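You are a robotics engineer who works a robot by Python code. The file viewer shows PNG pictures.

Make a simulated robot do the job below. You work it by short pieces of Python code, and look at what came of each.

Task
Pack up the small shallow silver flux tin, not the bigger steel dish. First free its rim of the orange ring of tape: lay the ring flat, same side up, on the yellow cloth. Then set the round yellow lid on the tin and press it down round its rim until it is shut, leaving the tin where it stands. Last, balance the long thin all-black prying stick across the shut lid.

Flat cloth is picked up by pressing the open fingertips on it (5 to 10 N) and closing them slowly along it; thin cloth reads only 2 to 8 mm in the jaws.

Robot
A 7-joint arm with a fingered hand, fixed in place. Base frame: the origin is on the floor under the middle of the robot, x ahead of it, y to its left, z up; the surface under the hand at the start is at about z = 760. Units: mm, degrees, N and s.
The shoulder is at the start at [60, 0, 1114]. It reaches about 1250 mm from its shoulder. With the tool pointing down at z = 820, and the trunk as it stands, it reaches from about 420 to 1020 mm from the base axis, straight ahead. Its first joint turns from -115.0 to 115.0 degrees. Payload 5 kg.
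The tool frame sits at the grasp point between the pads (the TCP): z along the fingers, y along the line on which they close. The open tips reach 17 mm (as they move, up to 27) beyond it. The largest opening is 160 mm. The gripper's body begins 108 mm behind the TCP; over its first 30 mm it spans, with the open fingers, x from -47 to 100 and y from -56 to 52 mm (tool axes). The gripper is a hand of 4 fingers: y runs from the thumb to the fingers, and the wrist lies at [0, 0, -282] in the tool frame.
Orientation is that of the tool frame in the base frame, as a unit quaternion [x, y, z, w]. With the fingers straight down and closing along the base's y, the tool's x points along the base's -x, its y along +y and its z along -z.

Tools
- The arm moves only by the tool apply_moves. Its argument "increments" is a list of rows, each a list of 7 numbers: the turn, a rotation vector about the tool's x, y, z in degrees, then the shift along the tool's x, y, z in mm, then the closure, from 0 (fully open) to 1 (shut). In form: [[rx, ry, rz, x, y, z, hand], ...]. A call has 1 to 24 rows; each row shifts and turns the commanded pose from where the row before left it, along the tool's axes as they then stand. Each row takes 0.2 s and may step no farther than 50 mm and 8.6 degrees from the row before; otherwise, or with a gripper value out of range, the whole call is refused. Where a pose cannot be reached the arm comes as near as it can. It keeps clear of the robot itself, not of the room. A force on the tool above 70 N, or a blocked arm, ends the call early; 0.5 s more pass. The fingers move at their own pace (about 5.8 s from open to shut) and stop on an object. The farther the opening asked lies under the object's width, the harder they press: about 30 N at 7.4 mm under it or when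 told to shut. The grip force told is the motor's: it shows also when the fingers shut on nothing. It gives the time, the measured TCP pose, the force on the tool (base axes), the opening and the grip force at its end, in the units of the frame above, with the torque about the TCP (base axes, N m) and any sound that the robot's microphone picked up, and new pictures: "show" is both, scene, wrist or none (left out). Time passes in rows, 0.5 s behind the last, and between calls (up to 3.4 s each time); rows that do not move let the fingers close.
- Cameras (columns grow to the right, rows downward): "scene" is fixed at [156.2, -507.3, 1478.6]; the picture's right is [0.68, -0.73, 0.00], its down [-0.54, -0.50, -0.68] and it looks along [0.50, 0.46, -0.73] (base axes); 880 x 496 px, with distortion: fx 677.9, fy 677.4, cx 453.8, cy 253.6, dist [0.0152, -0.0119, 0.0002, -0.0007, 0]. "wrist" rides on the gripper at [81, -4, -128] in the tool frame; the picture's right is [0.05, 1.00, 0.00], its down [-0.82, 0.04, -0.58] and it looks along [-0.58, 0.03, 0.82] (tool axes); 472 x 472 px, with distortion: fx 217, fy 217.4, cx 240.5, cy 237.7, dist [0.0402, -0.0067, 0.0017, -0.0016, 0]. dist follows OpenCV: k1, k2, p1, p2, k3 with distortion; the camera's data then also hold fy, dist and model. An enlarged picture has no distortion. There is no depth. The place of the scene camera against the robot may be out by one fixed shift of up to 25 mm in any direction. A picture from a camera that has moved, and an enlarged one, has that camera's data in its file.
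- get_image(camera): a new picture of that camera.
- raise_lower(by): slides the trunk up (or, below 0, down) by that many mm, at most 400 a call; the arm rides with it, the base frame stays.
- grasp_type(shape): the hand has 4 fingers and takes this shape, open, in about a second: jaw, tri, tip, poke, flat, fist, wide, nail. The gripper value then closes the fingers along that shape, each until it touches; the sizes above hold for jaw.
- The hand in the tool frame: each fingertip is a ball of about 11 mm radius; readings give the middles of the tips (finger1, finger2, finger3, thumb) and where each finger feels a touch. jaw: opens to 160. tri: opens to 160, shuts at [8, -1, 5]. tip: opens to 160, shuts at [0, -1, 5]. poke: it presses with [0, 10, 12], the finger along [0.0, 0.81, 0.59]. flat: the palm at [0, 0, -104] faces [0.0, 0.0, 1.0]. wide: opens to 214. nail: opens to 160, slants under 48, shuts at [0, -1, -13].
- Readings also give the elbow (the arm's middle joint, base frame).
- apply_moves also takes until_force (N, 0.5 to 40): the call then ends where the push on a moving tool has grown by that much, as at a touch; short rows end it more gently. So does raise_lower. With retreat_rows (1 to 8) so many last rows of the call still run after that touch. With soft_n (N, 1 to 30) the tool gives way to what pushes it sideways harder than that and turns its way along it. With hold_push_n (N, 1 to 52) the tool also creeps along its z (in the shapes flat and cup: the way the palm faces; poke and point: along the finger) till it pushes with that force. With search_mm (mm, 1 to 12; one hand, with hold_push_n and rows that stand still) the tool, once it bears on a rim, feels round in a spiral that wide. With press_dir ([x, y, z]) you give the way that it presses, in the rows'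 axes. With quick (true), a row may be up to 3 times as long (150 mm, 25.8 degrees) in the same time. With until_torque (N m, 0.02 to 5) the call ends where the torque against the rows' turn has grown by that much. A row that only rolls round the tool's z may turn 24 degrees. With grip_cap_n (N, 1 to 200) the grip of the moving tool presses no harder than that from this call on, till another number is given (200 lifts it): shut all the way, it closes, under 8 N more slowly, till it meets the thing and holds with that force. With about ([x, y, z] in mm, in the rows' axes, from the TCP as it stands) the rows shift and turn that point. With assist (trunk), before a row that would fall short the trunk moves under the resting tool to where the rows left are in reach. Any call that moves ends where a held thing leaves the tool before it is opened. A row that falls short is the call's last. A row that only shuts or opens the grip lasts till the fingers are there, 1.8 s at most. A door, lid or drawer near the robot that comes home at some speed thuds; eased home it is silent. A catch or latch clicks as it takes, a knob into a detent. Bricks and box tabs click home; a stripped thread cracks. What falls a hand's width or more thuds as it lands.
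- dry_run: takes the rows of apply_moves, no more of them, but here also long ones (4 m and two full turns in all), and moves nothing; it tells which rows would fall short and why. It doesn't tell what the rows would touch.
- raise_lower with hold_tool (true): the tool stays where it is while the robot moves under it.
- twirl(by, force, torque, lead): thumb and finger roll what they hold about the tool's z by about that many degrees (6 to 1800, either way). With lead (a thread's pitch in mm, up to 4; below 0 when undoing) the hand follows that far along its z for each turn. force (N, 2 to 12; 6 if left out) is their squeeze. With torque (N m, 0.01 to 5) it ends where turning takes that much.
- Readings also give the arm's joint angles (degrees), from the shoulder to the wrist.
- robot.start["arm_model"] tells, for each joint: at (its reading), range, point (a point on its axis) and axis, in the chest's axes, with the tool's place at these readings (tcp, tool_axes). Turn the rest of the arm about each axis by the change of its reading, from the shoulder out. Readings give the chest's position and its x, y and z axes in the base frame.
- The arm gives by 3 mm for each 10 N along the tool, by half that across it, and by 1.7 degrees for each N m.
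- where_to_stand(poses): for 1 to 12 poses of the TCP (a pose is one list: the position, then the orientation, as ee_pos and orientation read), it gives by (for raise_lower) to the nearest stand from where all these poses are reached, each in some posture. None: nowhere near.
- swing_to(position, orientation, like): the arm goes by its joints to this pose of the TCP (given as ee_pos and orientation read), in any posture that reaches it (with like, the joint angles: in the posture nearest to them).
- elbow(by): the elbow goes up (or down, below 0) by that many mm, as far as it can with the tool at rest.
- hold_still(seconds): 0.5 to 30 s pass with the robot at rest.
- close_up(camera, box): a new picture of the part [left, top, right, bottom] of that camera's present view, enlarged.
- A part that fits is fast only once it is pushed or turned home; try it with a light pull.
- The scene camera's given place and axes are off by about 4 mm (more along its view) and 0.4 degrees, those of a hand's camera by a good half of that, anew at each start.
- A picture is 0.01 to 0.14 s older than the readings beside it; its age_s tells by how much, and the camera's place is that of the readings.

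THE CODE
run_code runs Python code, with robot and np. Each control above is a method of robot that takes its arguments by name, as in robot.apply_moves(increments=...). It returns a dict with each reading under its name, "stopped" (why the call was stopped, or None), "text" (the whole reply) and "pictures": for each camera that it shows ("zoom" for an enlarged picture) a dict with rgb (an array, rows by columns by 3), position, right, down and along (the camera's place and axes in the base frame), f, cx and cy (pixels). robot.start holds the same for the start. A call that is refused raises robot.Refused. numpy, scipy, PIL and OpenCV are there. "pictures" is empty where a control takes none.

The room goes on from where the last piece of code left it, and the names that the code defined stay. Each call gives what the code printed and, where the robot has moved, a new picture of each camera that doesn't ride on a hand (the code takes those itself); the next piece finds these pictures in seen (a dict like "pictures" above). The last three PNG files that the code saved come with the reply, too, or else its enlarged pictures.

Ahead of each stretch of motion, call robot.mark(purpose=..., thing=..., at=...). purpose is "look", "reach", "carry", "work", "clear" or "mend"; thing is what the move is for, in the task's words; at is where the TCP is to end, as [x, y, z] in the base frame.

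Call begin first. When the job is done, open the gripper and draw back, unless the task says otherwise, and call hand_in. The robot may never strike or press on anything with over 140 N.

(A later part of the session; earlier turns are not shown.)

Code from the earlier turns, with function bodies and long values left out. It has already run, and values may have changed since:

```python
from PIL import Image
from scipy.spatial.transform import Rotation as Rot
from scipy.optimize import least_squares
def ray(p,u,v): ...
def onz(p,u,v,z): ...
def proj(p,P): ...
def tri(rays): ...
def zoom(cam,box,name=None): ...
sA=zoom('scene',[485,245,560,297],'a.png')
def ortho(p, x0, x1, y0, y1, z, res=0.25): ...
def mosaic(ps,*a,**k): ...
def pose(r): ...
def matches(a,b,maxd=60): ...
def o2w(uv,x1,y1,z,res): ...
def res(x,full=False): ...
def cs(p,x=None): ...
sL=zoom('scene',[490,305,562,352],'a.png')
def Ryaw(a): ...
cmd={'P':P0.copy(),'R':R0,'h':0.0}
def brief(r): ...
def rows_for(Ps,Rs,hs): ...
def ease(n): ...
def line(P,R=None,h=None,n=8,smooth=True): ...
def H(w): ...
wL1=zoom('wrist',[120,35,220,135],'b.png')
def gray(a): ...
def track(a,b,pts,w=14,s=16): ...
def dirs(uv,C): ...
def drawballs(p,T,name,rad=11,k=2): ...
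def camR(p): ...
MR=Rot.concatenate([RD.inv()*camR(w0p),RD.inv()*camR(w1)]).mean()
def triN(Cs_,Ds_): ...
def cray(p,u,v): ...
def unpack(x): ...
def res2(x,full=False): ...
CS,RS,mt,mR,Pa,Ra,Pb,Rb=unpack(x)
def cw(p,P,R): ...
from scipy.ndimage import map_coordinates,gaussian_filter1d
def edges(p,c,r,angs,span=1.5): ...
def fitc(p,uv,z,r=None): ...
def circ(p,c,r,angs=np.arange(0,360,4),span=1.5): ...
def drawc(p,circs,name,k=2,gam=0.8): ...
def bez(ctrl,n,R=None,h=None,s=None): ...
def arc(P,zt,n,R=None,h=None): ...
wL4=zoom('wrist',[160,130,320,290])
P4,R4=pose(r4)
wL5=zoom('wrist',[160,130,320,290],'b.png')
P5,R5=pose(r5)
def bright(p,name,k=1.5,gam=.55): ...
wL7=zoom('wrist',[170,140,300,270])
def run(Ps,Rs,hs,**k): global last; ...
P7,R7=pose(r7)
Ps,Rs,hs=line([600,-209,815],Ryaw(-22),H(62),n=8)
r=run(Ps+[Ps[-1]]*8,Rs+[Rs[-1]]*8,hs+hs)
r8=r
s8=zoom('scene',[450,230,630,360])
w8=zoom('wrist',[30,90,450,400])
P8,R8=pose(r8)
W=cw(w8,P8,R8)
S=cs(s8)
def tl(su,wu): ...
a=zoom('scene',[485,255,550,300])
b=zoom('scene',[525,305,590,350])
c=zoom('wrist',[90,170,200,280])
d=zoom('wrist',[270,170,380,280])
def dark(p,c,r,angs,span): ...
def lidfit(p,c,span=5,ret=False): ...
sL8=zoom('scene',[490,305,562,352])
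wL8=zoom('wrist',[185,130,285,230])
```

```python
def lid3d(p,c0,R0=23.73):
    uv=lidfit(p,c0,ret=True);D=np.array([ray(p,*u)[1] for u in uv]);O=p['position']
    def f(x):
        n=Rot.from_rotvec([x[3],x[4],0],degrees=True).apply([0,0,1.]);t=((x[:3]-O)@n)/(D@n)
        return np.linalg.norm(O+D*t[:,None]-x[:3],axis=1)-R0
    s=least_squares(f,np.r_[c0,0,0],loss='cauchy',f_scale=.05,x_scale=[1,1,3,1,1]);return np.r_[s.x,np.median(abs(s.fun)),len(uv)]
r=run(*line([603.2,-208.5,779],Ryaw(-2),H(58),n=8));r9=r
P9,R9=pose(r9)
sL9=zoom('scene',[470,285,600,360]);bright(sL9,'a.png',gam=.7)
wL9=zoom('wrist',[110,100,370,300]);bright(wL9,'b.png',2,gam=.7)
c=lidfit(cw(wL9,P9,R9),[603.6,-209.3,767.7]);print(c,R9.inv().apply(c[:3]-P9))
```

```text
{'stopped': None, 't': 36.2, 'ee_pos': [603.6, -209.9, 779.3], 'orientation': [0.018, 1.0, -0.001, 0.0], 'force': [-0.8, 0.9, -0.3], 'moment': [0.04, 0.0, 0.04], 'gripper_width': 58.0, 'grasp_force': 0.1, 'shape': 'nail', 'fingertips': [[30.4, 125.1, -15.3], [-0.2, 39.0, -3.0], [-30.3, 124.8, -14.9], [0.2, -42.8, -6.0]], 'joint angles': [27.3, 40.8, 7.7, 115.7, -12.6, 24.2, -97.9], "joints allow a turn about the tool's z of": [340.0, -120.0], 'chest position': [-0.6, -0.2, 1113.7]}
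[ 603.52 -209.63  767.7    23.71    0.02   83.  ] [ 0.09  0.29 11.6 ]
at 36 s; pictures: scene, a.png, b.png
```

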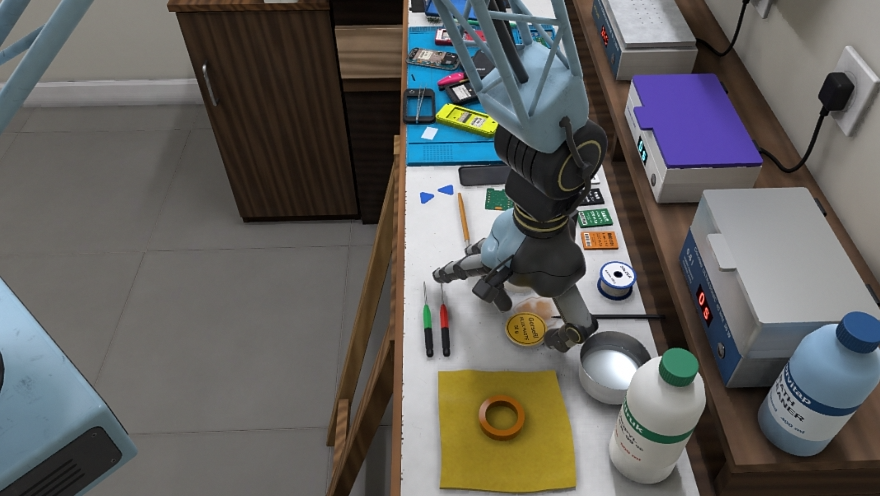

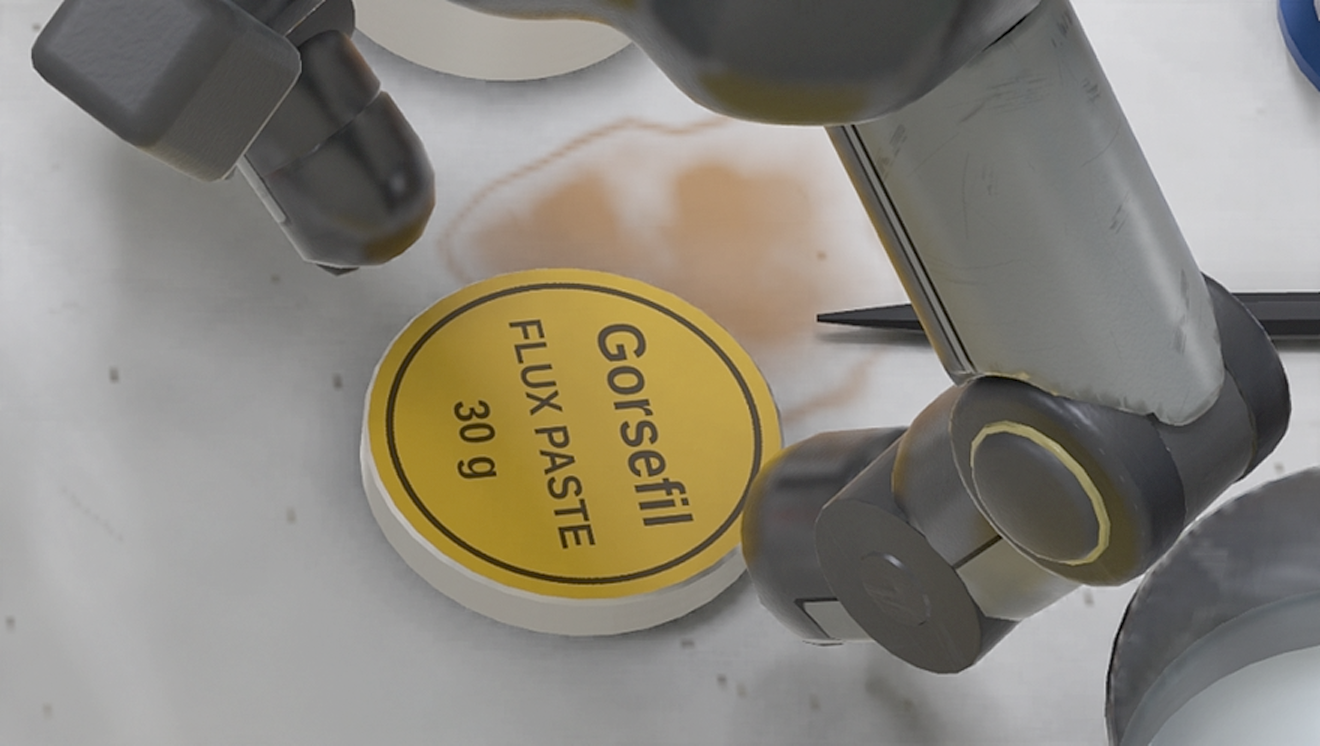

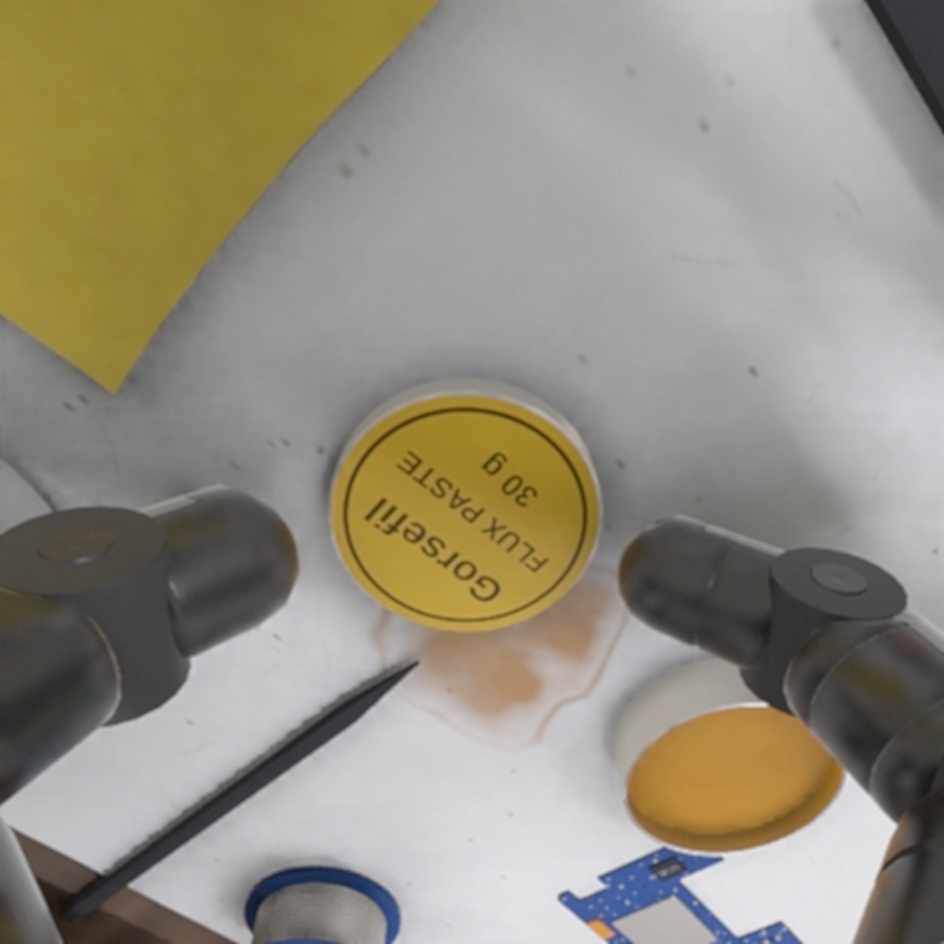

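```python
zs=(776.5,774,772,770.5,769.3,768.2,767.2,766.2,765.2,764.2,763.2,762.2)
Ps=[np.array([603.2,-207.3,z]) for z in zs]
r=run(Ps,[Ryaw(-2)]*len(Ps),[H(54.8)]*len(Ps),until_force=3);r10=r
sL10=zoom('scene',[470,285,600,360]);bright(sL10,'a.png',gam=.7)
wL10=zoom('wrist',[150,140,330,320]);bright(wL10,'b.png',2,gam=.7)
P10,R10=pose(r10)
c=lidfit(cw(wL10,P10,R10),[603.6,-209.3,767.7]);print(c,R10.inv().apply(c[:3]-P10))
```

```text
{'stopped': "stopped in row 12: the force on the tool changed by as much as was asked; the commanded pose now lies on the row's line, as far along as the tool got", 't': 39.1, 'ee_pos': [605.3, -208.3, 765.2], 'orientation': [0.019, 1.0, -0.002, 0.0], 'force': [-0.2, 0.4, 1.5], 'moment': [-0.05, -0.01, 0.03], 'gripper_width': 54.3, 'grasp_force': 0.2, 'shape': 'nail', 'fingertips': [[29.6, 123.7, -14.9], [-0.5, 38.8, -6.2], [-29.7, 124.4, -14.8], [-0.5, -39.3, -9.3]], 'touch': [None, None, None, [0.1, -36.3, 4.5]], 'joint angles': [26.7, 42.2, 7.2, 115.5, -12.9, 22.9, -97.2], "joints allow a turn about the tool's z of": [340.0, -120.0], 'chest position': [-0.5, -0.3, 1113.7], 'stopped in row 12': "the force on the tool changed by as much as was asked; the commanded pose now lies on the row's line, as far along as the tool got"}
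[ 604.87 -209.9   767.7    23.73    0.01  120.  ] [ 0.37 -1.62 -2.49]
at 39 s; pictures: scene, a.png, b.png
```

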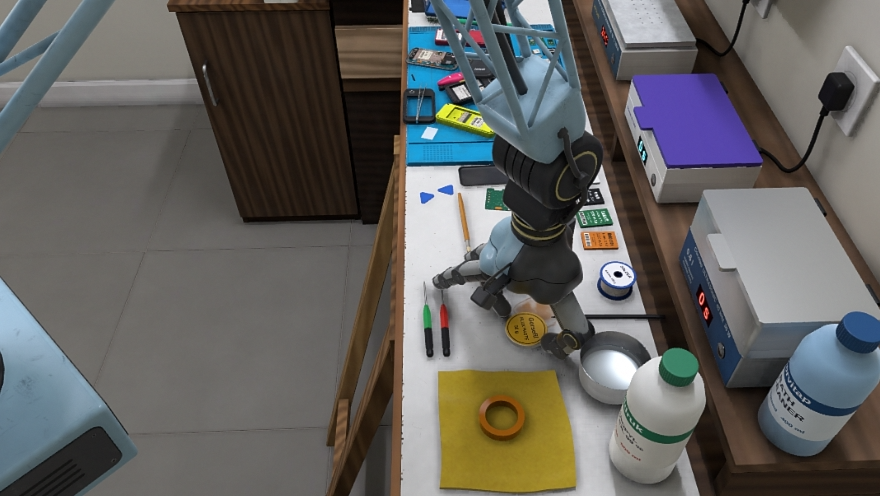

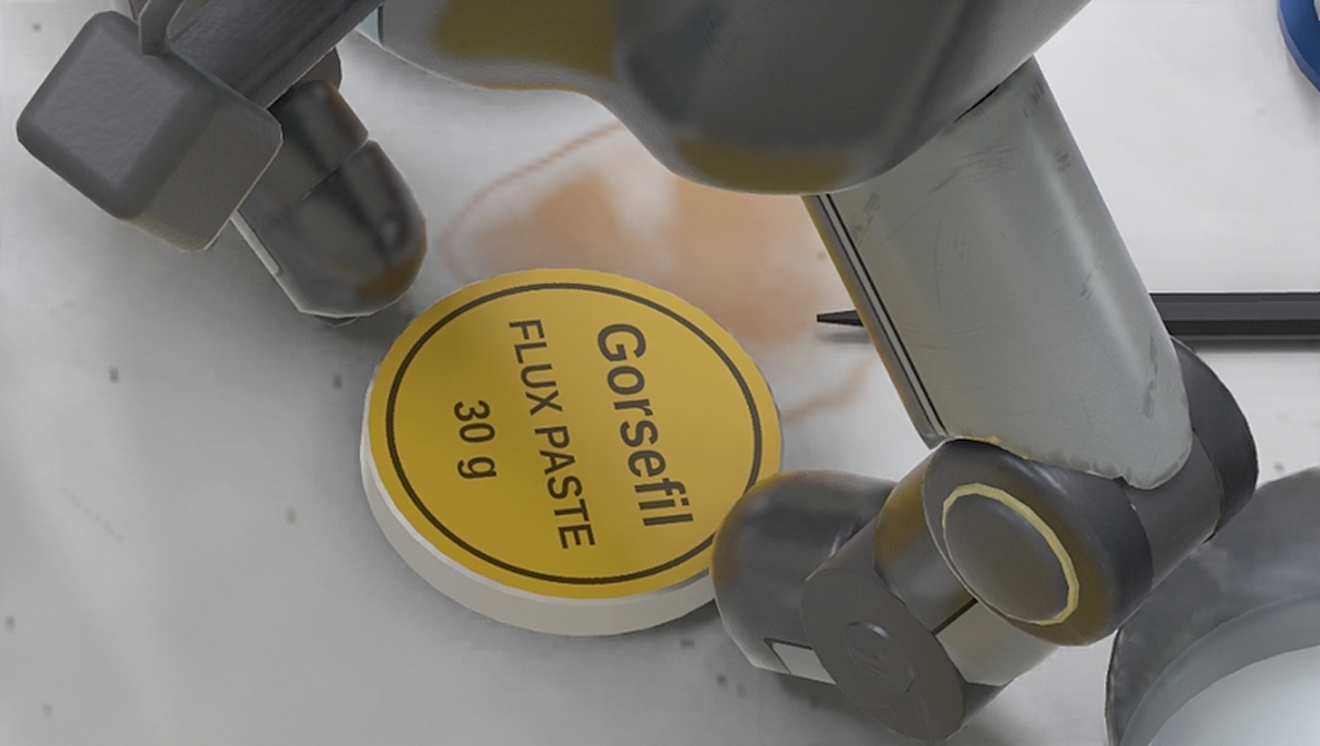

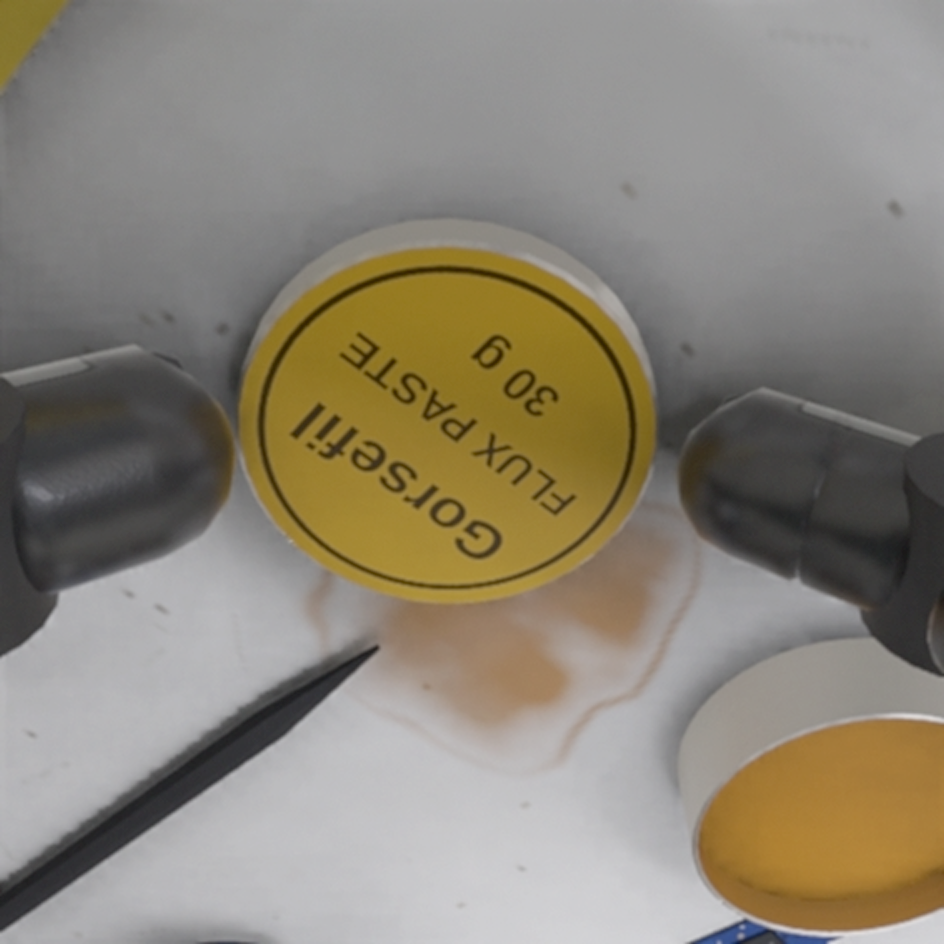

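```python
z=cmd['P'][2]
Ps=[np.array([603.2,-208.0,z-dz]) for dz in (0,0,1.8,3.3,4.3,4.6,4.6)]
Rs=[Ryaw(-6)]+[Ryaw(-9)]*6
r=run(Ps,Rs,[H(54.8),H(54.8),H(50.5),H(50.5),H(50.5),1,1],grip_cap_n=5);r11=r
sL11=zoom('scene',[420,240,620,365]);bright(sL11,'a.png',gam=.7)
wL11=zoom('wrist',[150,140,330,320]);bright(wL11,'b.png',2,gam=.7)
P11,R11=pose(r11)
c=lid3d(cw(wL11,P11,R11),[603.6,-209.3,767.7]);print(c,R11.inv().apply(c[:3]-P11))
```

```text
{'stopped': None, 't': 41.0, 'ee_pos': [604.2, -206.8, 762.9], 'orientation': [0.081, 0.997, 0.01, 0.001], 'force': [-0.4, 2.2, 8.6], 'moment': [0.69, -0.15, 0.02], 'gripper_width': 50.3, 'grasp_force': 5.5, 'shape': 'nail', 'fingertips': [[30.8, 108.8, -2.9], [0.3, 32.8, -9.6], [-30.3, 108.7, -2.7], [0.2, -37.7, -11.9]], 'touch': [[30.5, 108.7, 4.6], [-1.0, 27.7, -1.4], [-29.8, 108.9, 4.9], [-0.1, -28.1, -3.0]], 'joint angles': [27.3, 42.6, 7.3, 115.3, -9.8, 22.9, -93.7], "joints allow a turn about the tool's z of": [330.0, -130.0], 'chest position': [-0.9, -0.2, 1113.7]}
[ 604.49 -207.8   767.45   -0.03    0.14    0.01  111.  ] [-0.45 -0.84 -4.57]
at 41 s; pictures: scene, a.png, b.png
```

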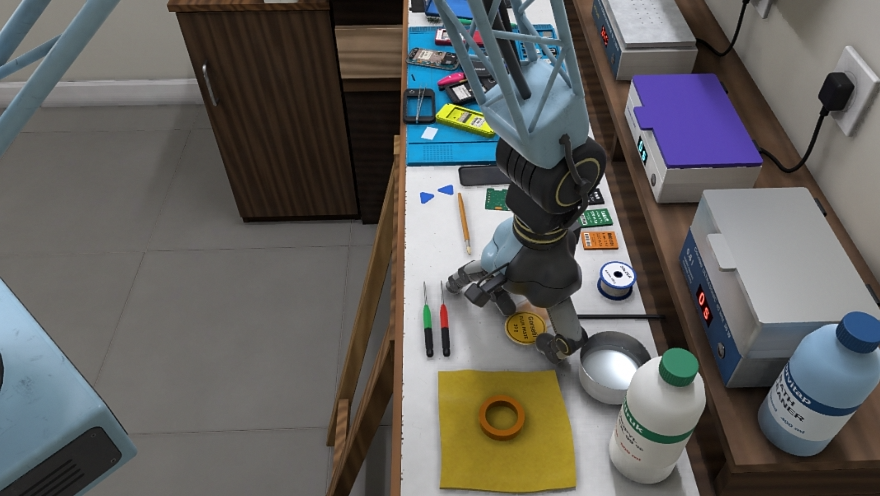

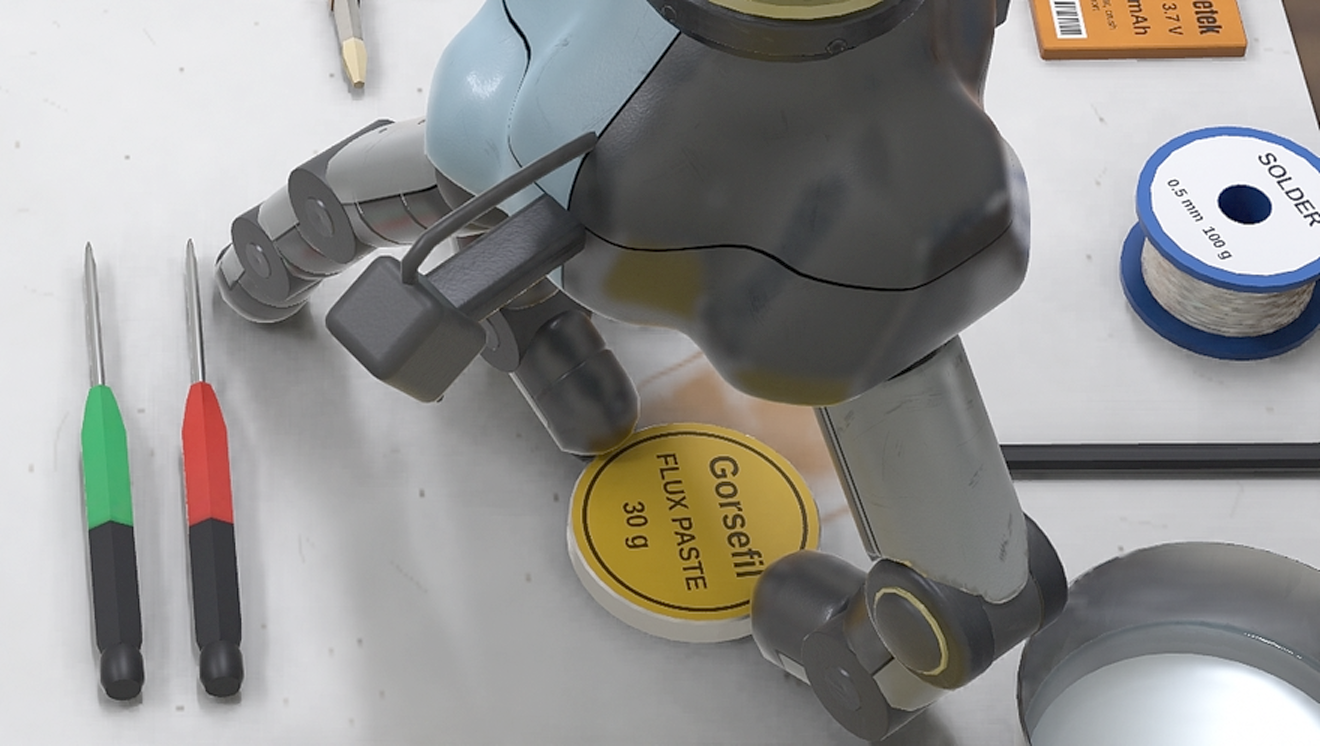

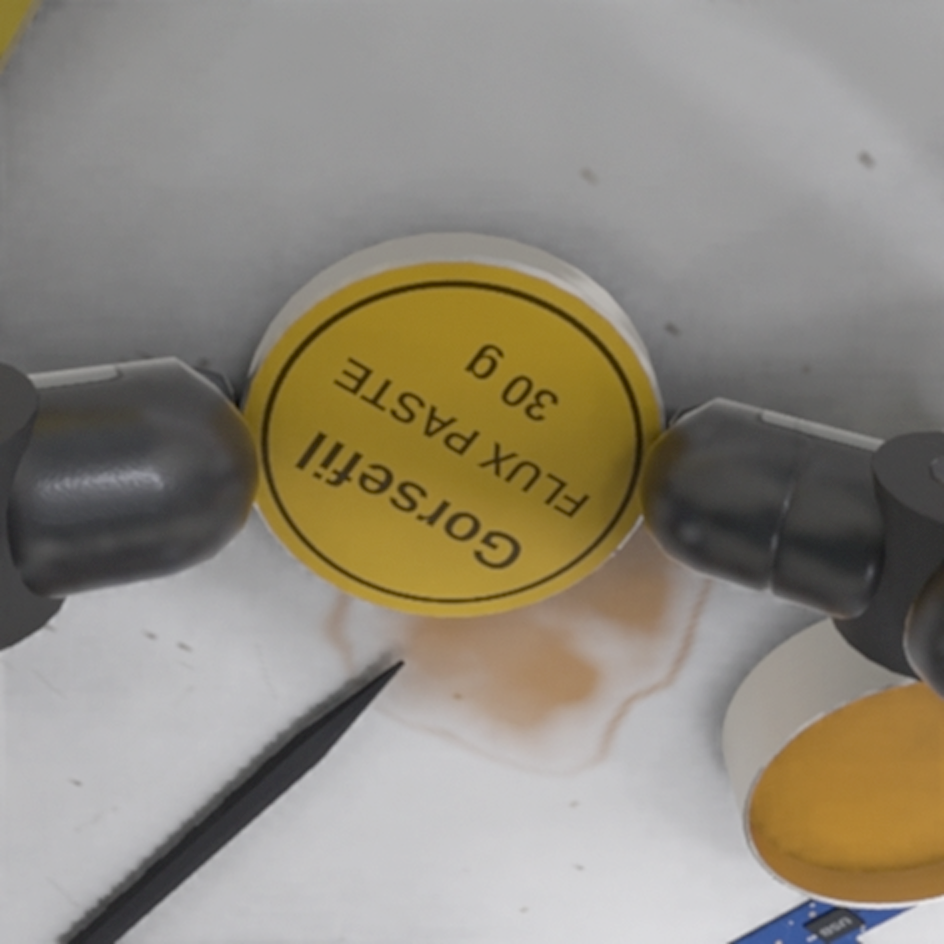

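```python
robot.mark(purpose='carry',thing='round yellow lid',at=[667,-144,778])
a=cmd['P'].copy()
Ps,Rs,hs=bez([[a[0],a[1],775],[a[0],a[1],812],[a[0],a[1],818],[667,-144,815],[667,-144,800],[667,-144,785]],20)
Rs=[Ryaw(y) for y in ([-8,-6,-4,-3]+[-3]*16)]
print(np.array(Ps))
r=run(Ps,Rs,hs);r12=r
P12,R12=pose(r12)
sL12=zoom('scene',[475,238,570,298]);bright(sL12,'a.png',gam=.8)
wL12=zoom('wrist',[165,140,315,290]);bright(wL12,'b.png',2,gam=.8)
```

```text
[[ 603.2  -208.    761.24]
 [ 603.2  -208.    763.26]
 [ 603.21 -207.99  766.87]
 [ 603.29 -207.91  772.17]
 [ 603.64 -207.56  778.91]
 [ 604.63 -206.57  786.47]
 [ 606.83 -204.36  794.02]
 [ 610.83 -200.34  800.68]
 [ 616.98 -194.18  805.73]
 [ 625.13 -186.    808.76]
 [ 634.59 -176.51  809.67]
 [ 644.23 -166.85  808.64]
 [ 652.79 -158.25  806.05]
 [ 659.38 -151.65  802.41]
 [ 663.64 -147.37  798.26]
 [ 665.87 -145.13  794.11]
 [ 666.75 -144.25  790.42]
 [ 666.97 -144.03  787.51]
 [ 667.   -144.    785.65]
 [ 667.   -144.    785.  ]]
{'stopped': None, 't': 45.3, 'ee_pos': [667.3, -144.8, 785.2], 'orientation': [0.028, 1.0, 0.001, -0.001], 'force': [0.0, -0.8, -0.7], 'moment': [0.02, -0.01, 0.0], 'gripper_width': 47.0, 'grasp_force': 5.0, 'shape': 'nail', 'fingertips': [[29.8, 98.3, 2.3], [1.0, 32.4, -10.1], [-29.9, 100.8, 2.0], [-0.1, -35.8, -13.4]], 'touch': [None, [-1.0, 28.0, -0.7], None, [0.4, -26.5, -1.5]], 'joint angles': [20.1, 42.9, 8.4, 109.3, -11.8, 28.7, -90.3], "joints allow a turn about the tool's z of": [330.0, -120.0], 'chest position': [-0.5, -0.3, 1113.7]}
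at 45 s; pictures: scene, a.png, b.png
```

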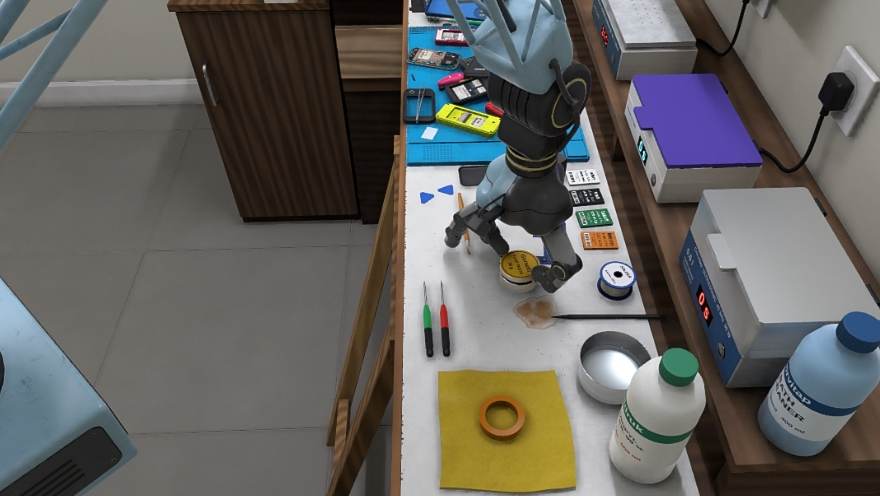

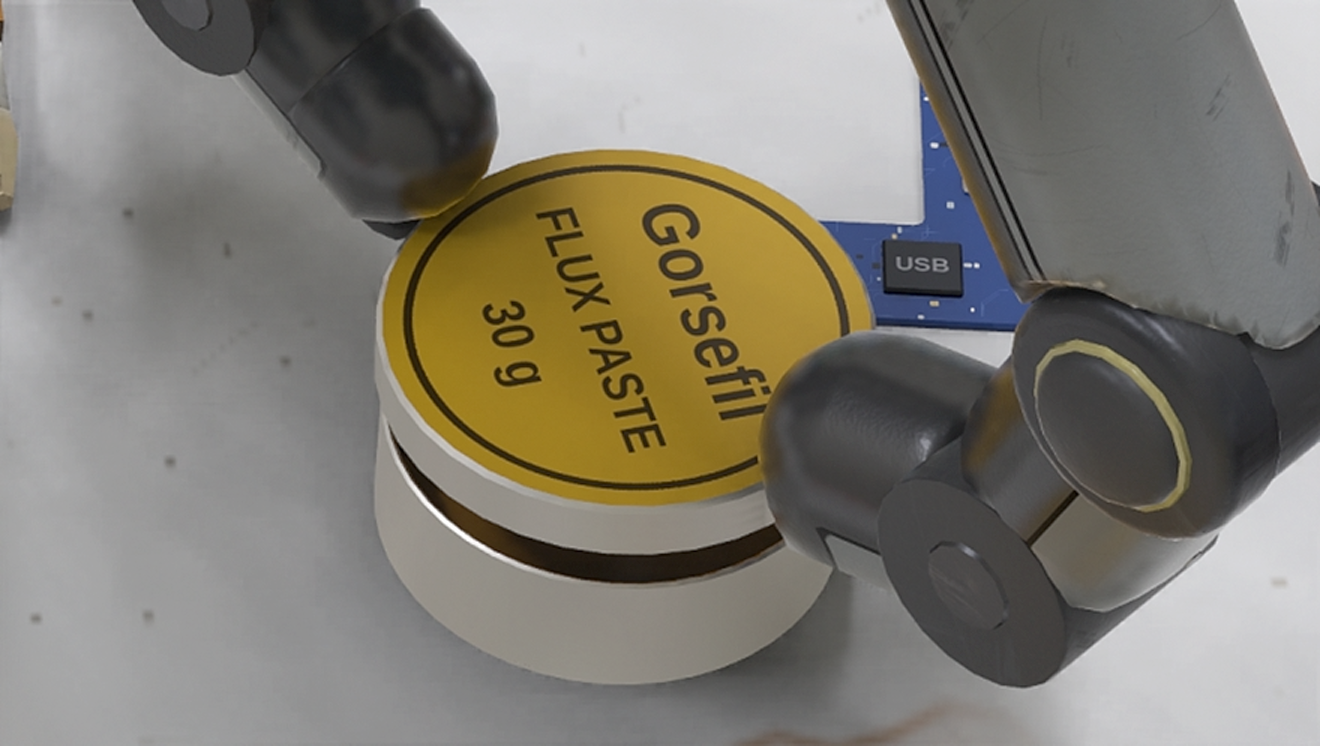

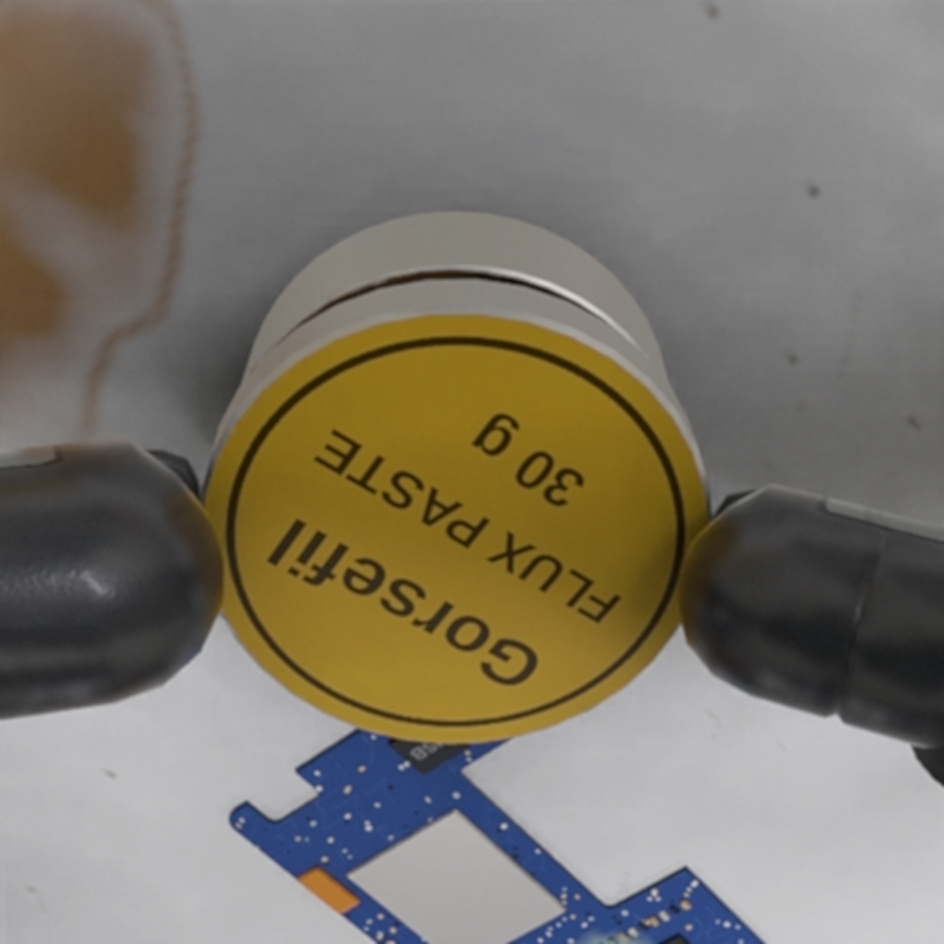

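```python
W=cw(wL12,P12,R12);S=cs(sL12)
lw=lid3d(W,[667.5,-145,789]);ls=lid3d(S,[667.5,-145,789]);print(lw,ls,sep='\n');print(R12.inv().apply(lw[:3]-P12))
def fitfix(p,c,r,angs,span=1.2):
    c=np.array(c,float)
    for sp in (span,.5):
        uv=edges(p,c,r,angs,sp);Q=np.array([onz(p,*u,c[2]) for u in uv])[:,:2]
        f=least_squares(lambda x:np.linalg.norm(Q-x,axis=1)-r,c[:2],loss='cauchy',f_scale=.1);c[:2]=f.x
    return np.r_[c,r,np.median(abs(f.fun))]
print('tin base start',circ(cs(sA),[667.5,-145,760.7],26,angs=np.arange(135,295,3),span=.8))
tS=fitfix(S,[667.5,-145,760.7],25.95,np.arange(135,275,3));tW=fitfix(W,[667.5,-145,760.7],25.95,np.arange(115,245,3),span=2);print(tS,tW)
for z in (787,788,789): print(lidfit(S,[667.5,-145,z]),lidfit(W,[667.5,-145,z]))
drawc(S,[tS,[*tS[:2],777,25.95]],'a.png',k=1.5);drawc(W,[tW,[*tW[:2],777,25.95]],'b.png')
```

```text
[ 667.64 -144.87  790.34   -1.39   -0.21    0.01  116.  ]
[ 667.75 -144.61  790.34   -1.44   -0.27    0.01  102.  ]
[-0.34 -0.04 -5.14]
tin base start [ 667.74 -144.87  760.7    26.04    0.02]
[ 667.58 -144.87  760.7    25.95    0.02] [ 667.34 -145.21  760.7    25.95    0.03]
[ 670.22 -143.16  787.     23.88    0.13  102.  ] [ 669.81 -145.    787.     24.44    0.13  116.  ]
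[ 669.46 -143.68  788.     23.85    0.13  102.  ] [ 669.17 -144.99  788.     24.24    0.13  116.  ]
[ 668.7  -144.21  789.     23.81    0.12  102.  ] [ 668.53 -144.97  789.     24.05    0.13  116.  ]
at 45 s; pictures: a.png, b.png
```

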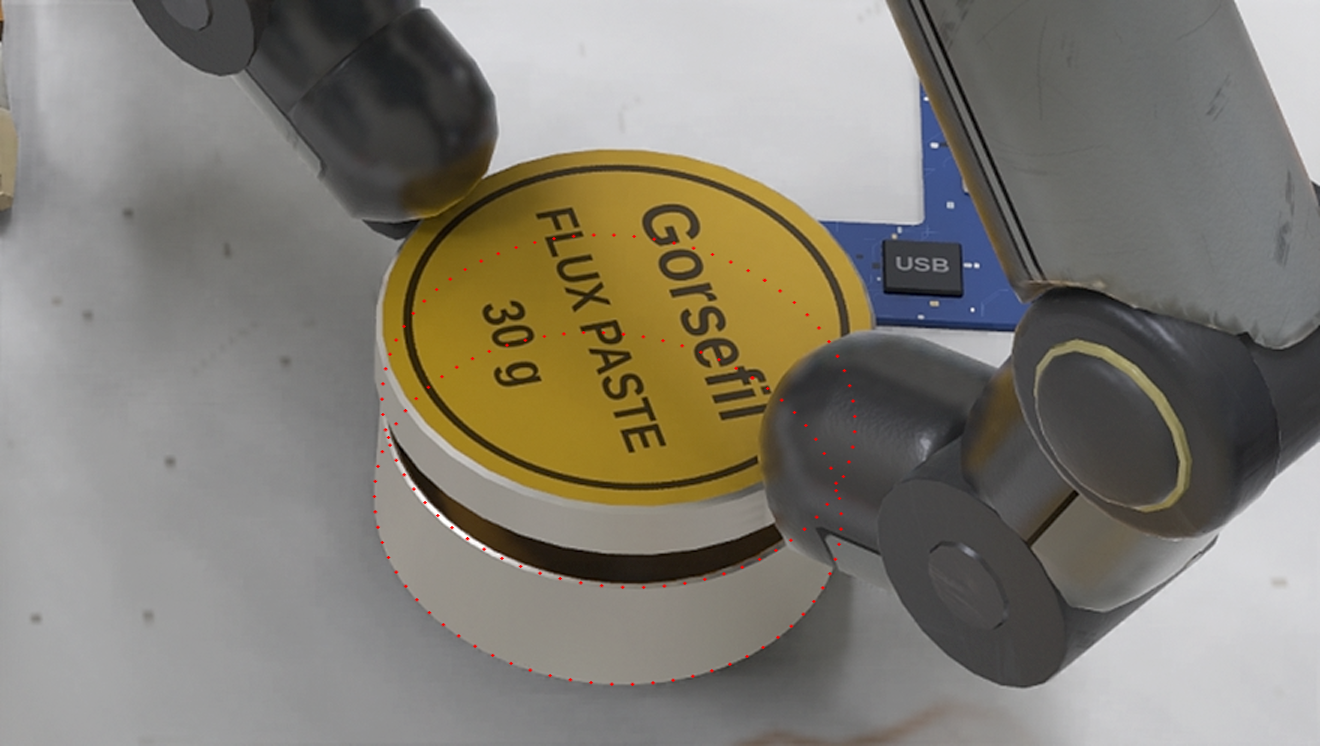

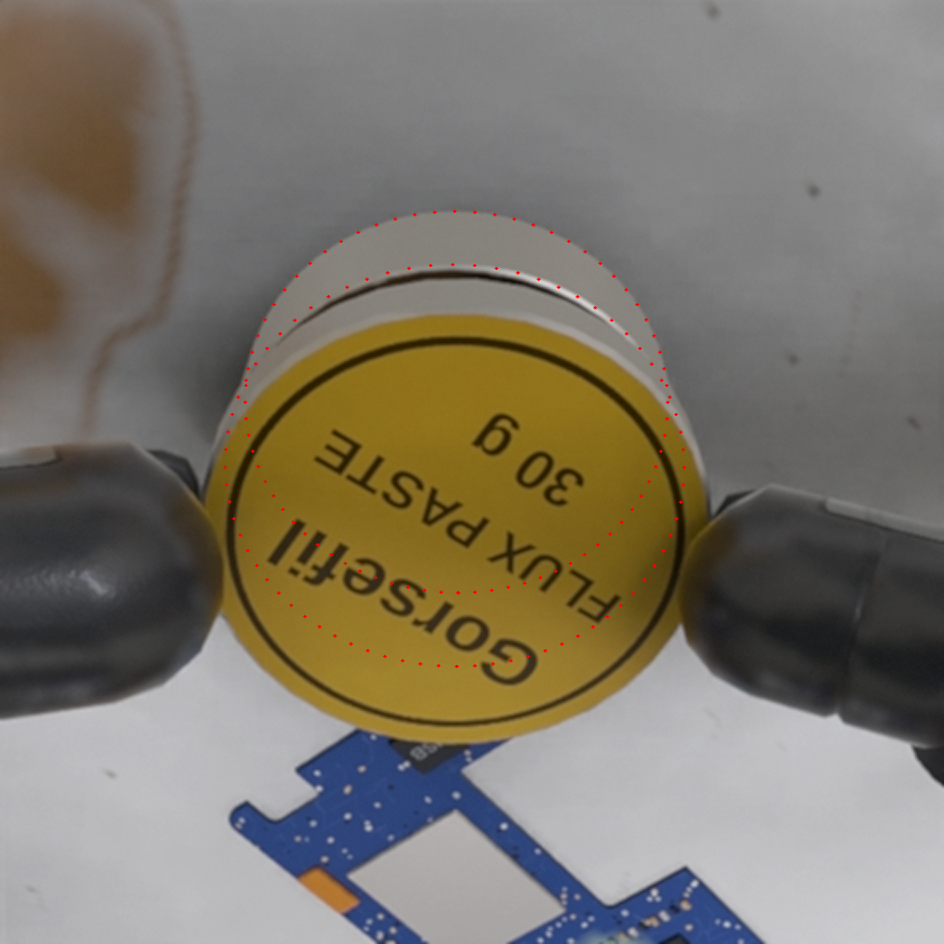

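```python
RL=Rot.from_rotvec([1.4,0.2,0],degrees=True)*Ryaw(-3)
def look(r,z0,show=True):
    P,R=pose(r)
    s=zoom('scene',[482,243,562,298]);w=zoom('wrist',[165,140,315,290])
    W=cw(w,P,R);S=cs(s)
    if show: bright(s,'a.png',gam=.8);bright(w,'b.png',2,gam=.8)
    for nm,p,an in(('S',S,np.arange(135,275,3)),('W',W,np.arange(115,245,3))):
        try: print(nm,'lid',lid3d(p,[667.5,-145,z0]),'tin',fitfix(p,[667.5,-145,760.7],25.95,an,span=2))
        except Exception as e: print(nm,e)
    return S,W
r=run(*line([666.9,-144.1,780],RL,n=4));r13=r
S,W=look(r,785.3)
```

```text
{'stopped': None, 't': 46.4, 'ee_pos': [668.3, -144.5, 781.0], 'orientation': [0.026, 1.0, 0.01, 0.0], 'force': [-0.2, 0.3, 0.3], 'moment': [-0.02, -0.03, 0.0], 'gripper_width': 47.0, 'grasp_force': 4.7, 'shape': 'nail', 'fingertips': [[29.8, 98.3, 2.3], [1.0, 32.4, -10.1], [-29.9, 100.8, 2.0], [-0.1, -35.8, -13.4]], 'touch': [None, [-1.2, 28.8, -1.2], None, [0.1, -26.2, -1.5]], 'joint angles': [21.4, 43.5, 9.5, 109.1, -11.4, 28.7, -91.5], "joints allow a turn about the tool's z of": [330.0, -120.0], 'chest position': [-0.5, -0.2, 1113.7]}
S lid [ 667.45 -144.5   785.86   -0.38   -0.34    0.01  103.  ] tin [ 667.53 -144.93  760.7    25.95    0.03]
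W lid [ 668.62 -144.66  786.16   -0.37   -0.36    0.01  117.  ] tin [ 668.67 -145.25  760.7    25.95    0.03]
at 46 s; pictures: scene, a.png, b.png
```

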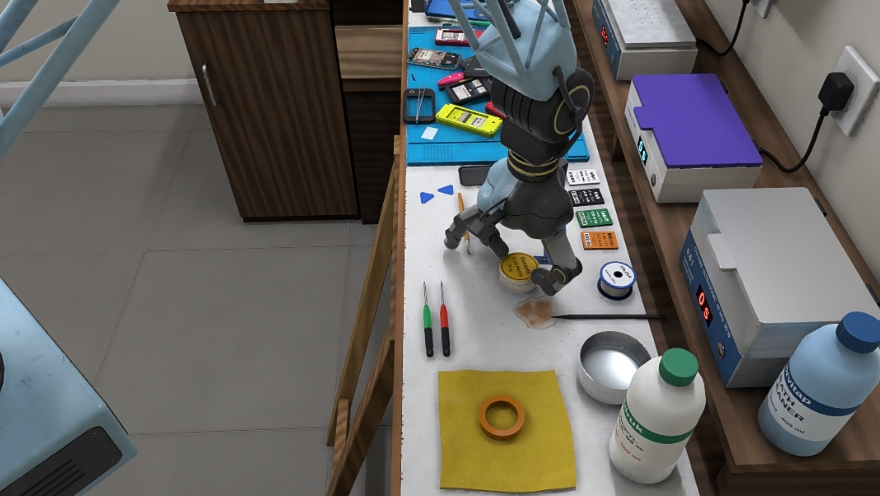

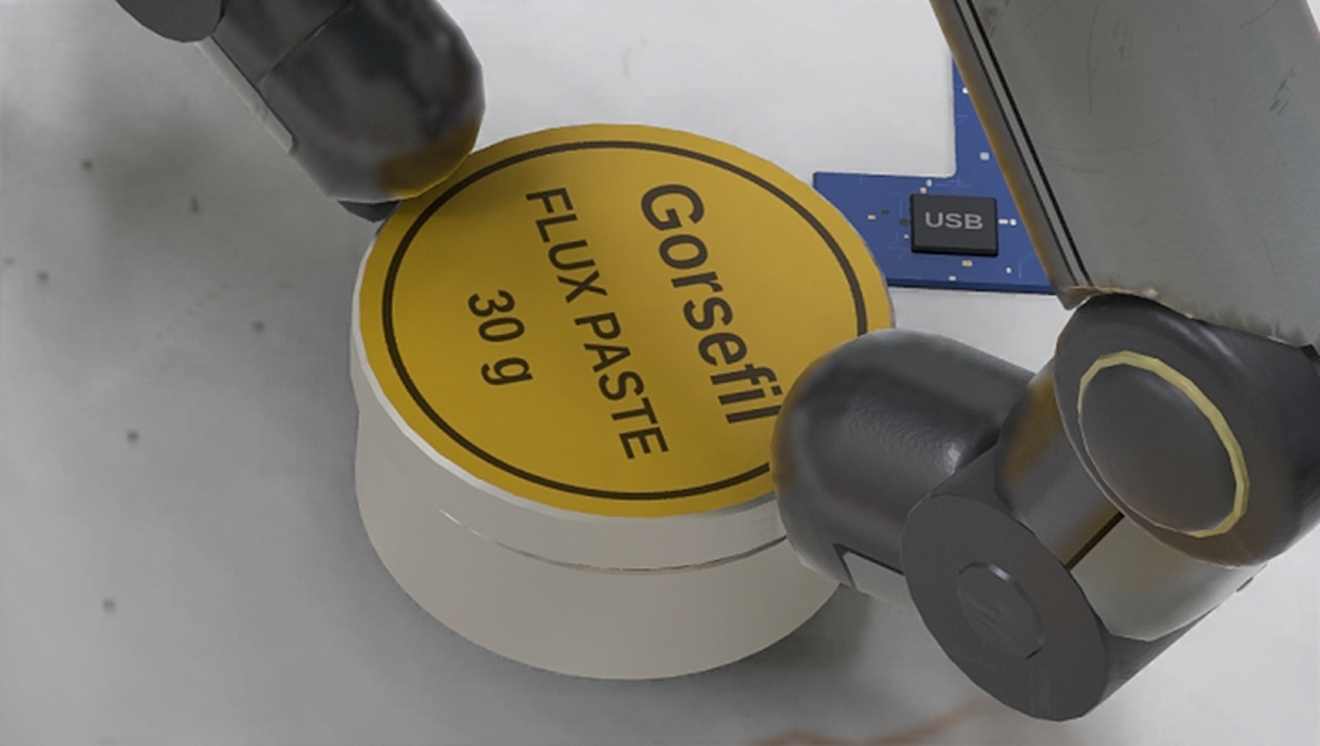

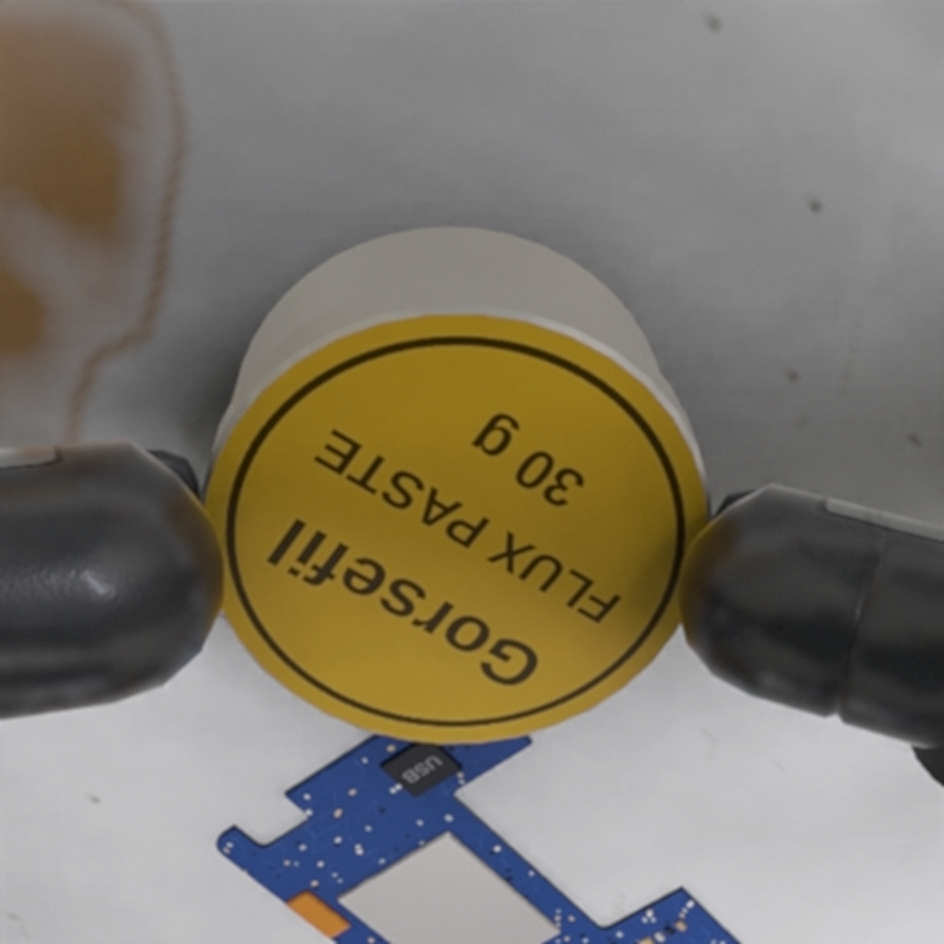

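```python
RL2=Rot.from_rotvec([.3,.25,0],degrees=True)*RL
Ps=[np.array([666.95,-144.55,z]) for z in np.arange(779,769,-1.)]
r=run(Ps,[RL2]*len(Ps),[1]*len(Ps),until_force=6);r14=r
S,W=look(r,r['ee_pos'][2]+5)
```

```text
{'stopped': "stopped in row 10: the force on the tool changed by as much as was asked; the commanded pose now lies on the row's line, as far along as the tool got", 't': 49.0, 'ee_pos': [669.1, -144.1, 773.3], 'orientation': [0.026, 1.0, 0.013, -0.004], 'force': [0.3, -0.7, 1.4], 'moment': [-0.01, -0.02, 0.01], 'gripper_width': 47.3, 'grasp_force': 5.4, 'shape': 'nail', 'fingertips': [[29.8, 98.3, 2.3], [0.0, 32.4, -12.3], [-29.9, 100.8, 2.0], [-0.1, -35.8, -13.4]], 'touch': [None, [-1.1, 28.6, -1.3], None, [0.1, -27.1, -1.6]], 'joint angles': [21.7, 44.4, 9.8, 108.6, -11.3, 28.7, -91.7], "joints allow a turn about the tool's z of": [330.0, -120.0], 'chest position': [-0.5, -0.3, 1113.6], 'stopped in row 10': "the force on the tool changed by as much as was asked; the commanded pose now lies on the row's line, as far along as the tool got"}
S lid [ 667.91 -145.17  779.38   -0.04    0.01    0.01  103.  ] tin [ 667.87 -144.85  760.7    25.95    0.02]
W lid [ 669.48 -144.12  778.81   -0.08    0.1     0.01  117.  ] tin [ 669.04 -144.03  760.7    25.95    0.02]
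at 49 s; pictures: scene, a.png, b.png
```

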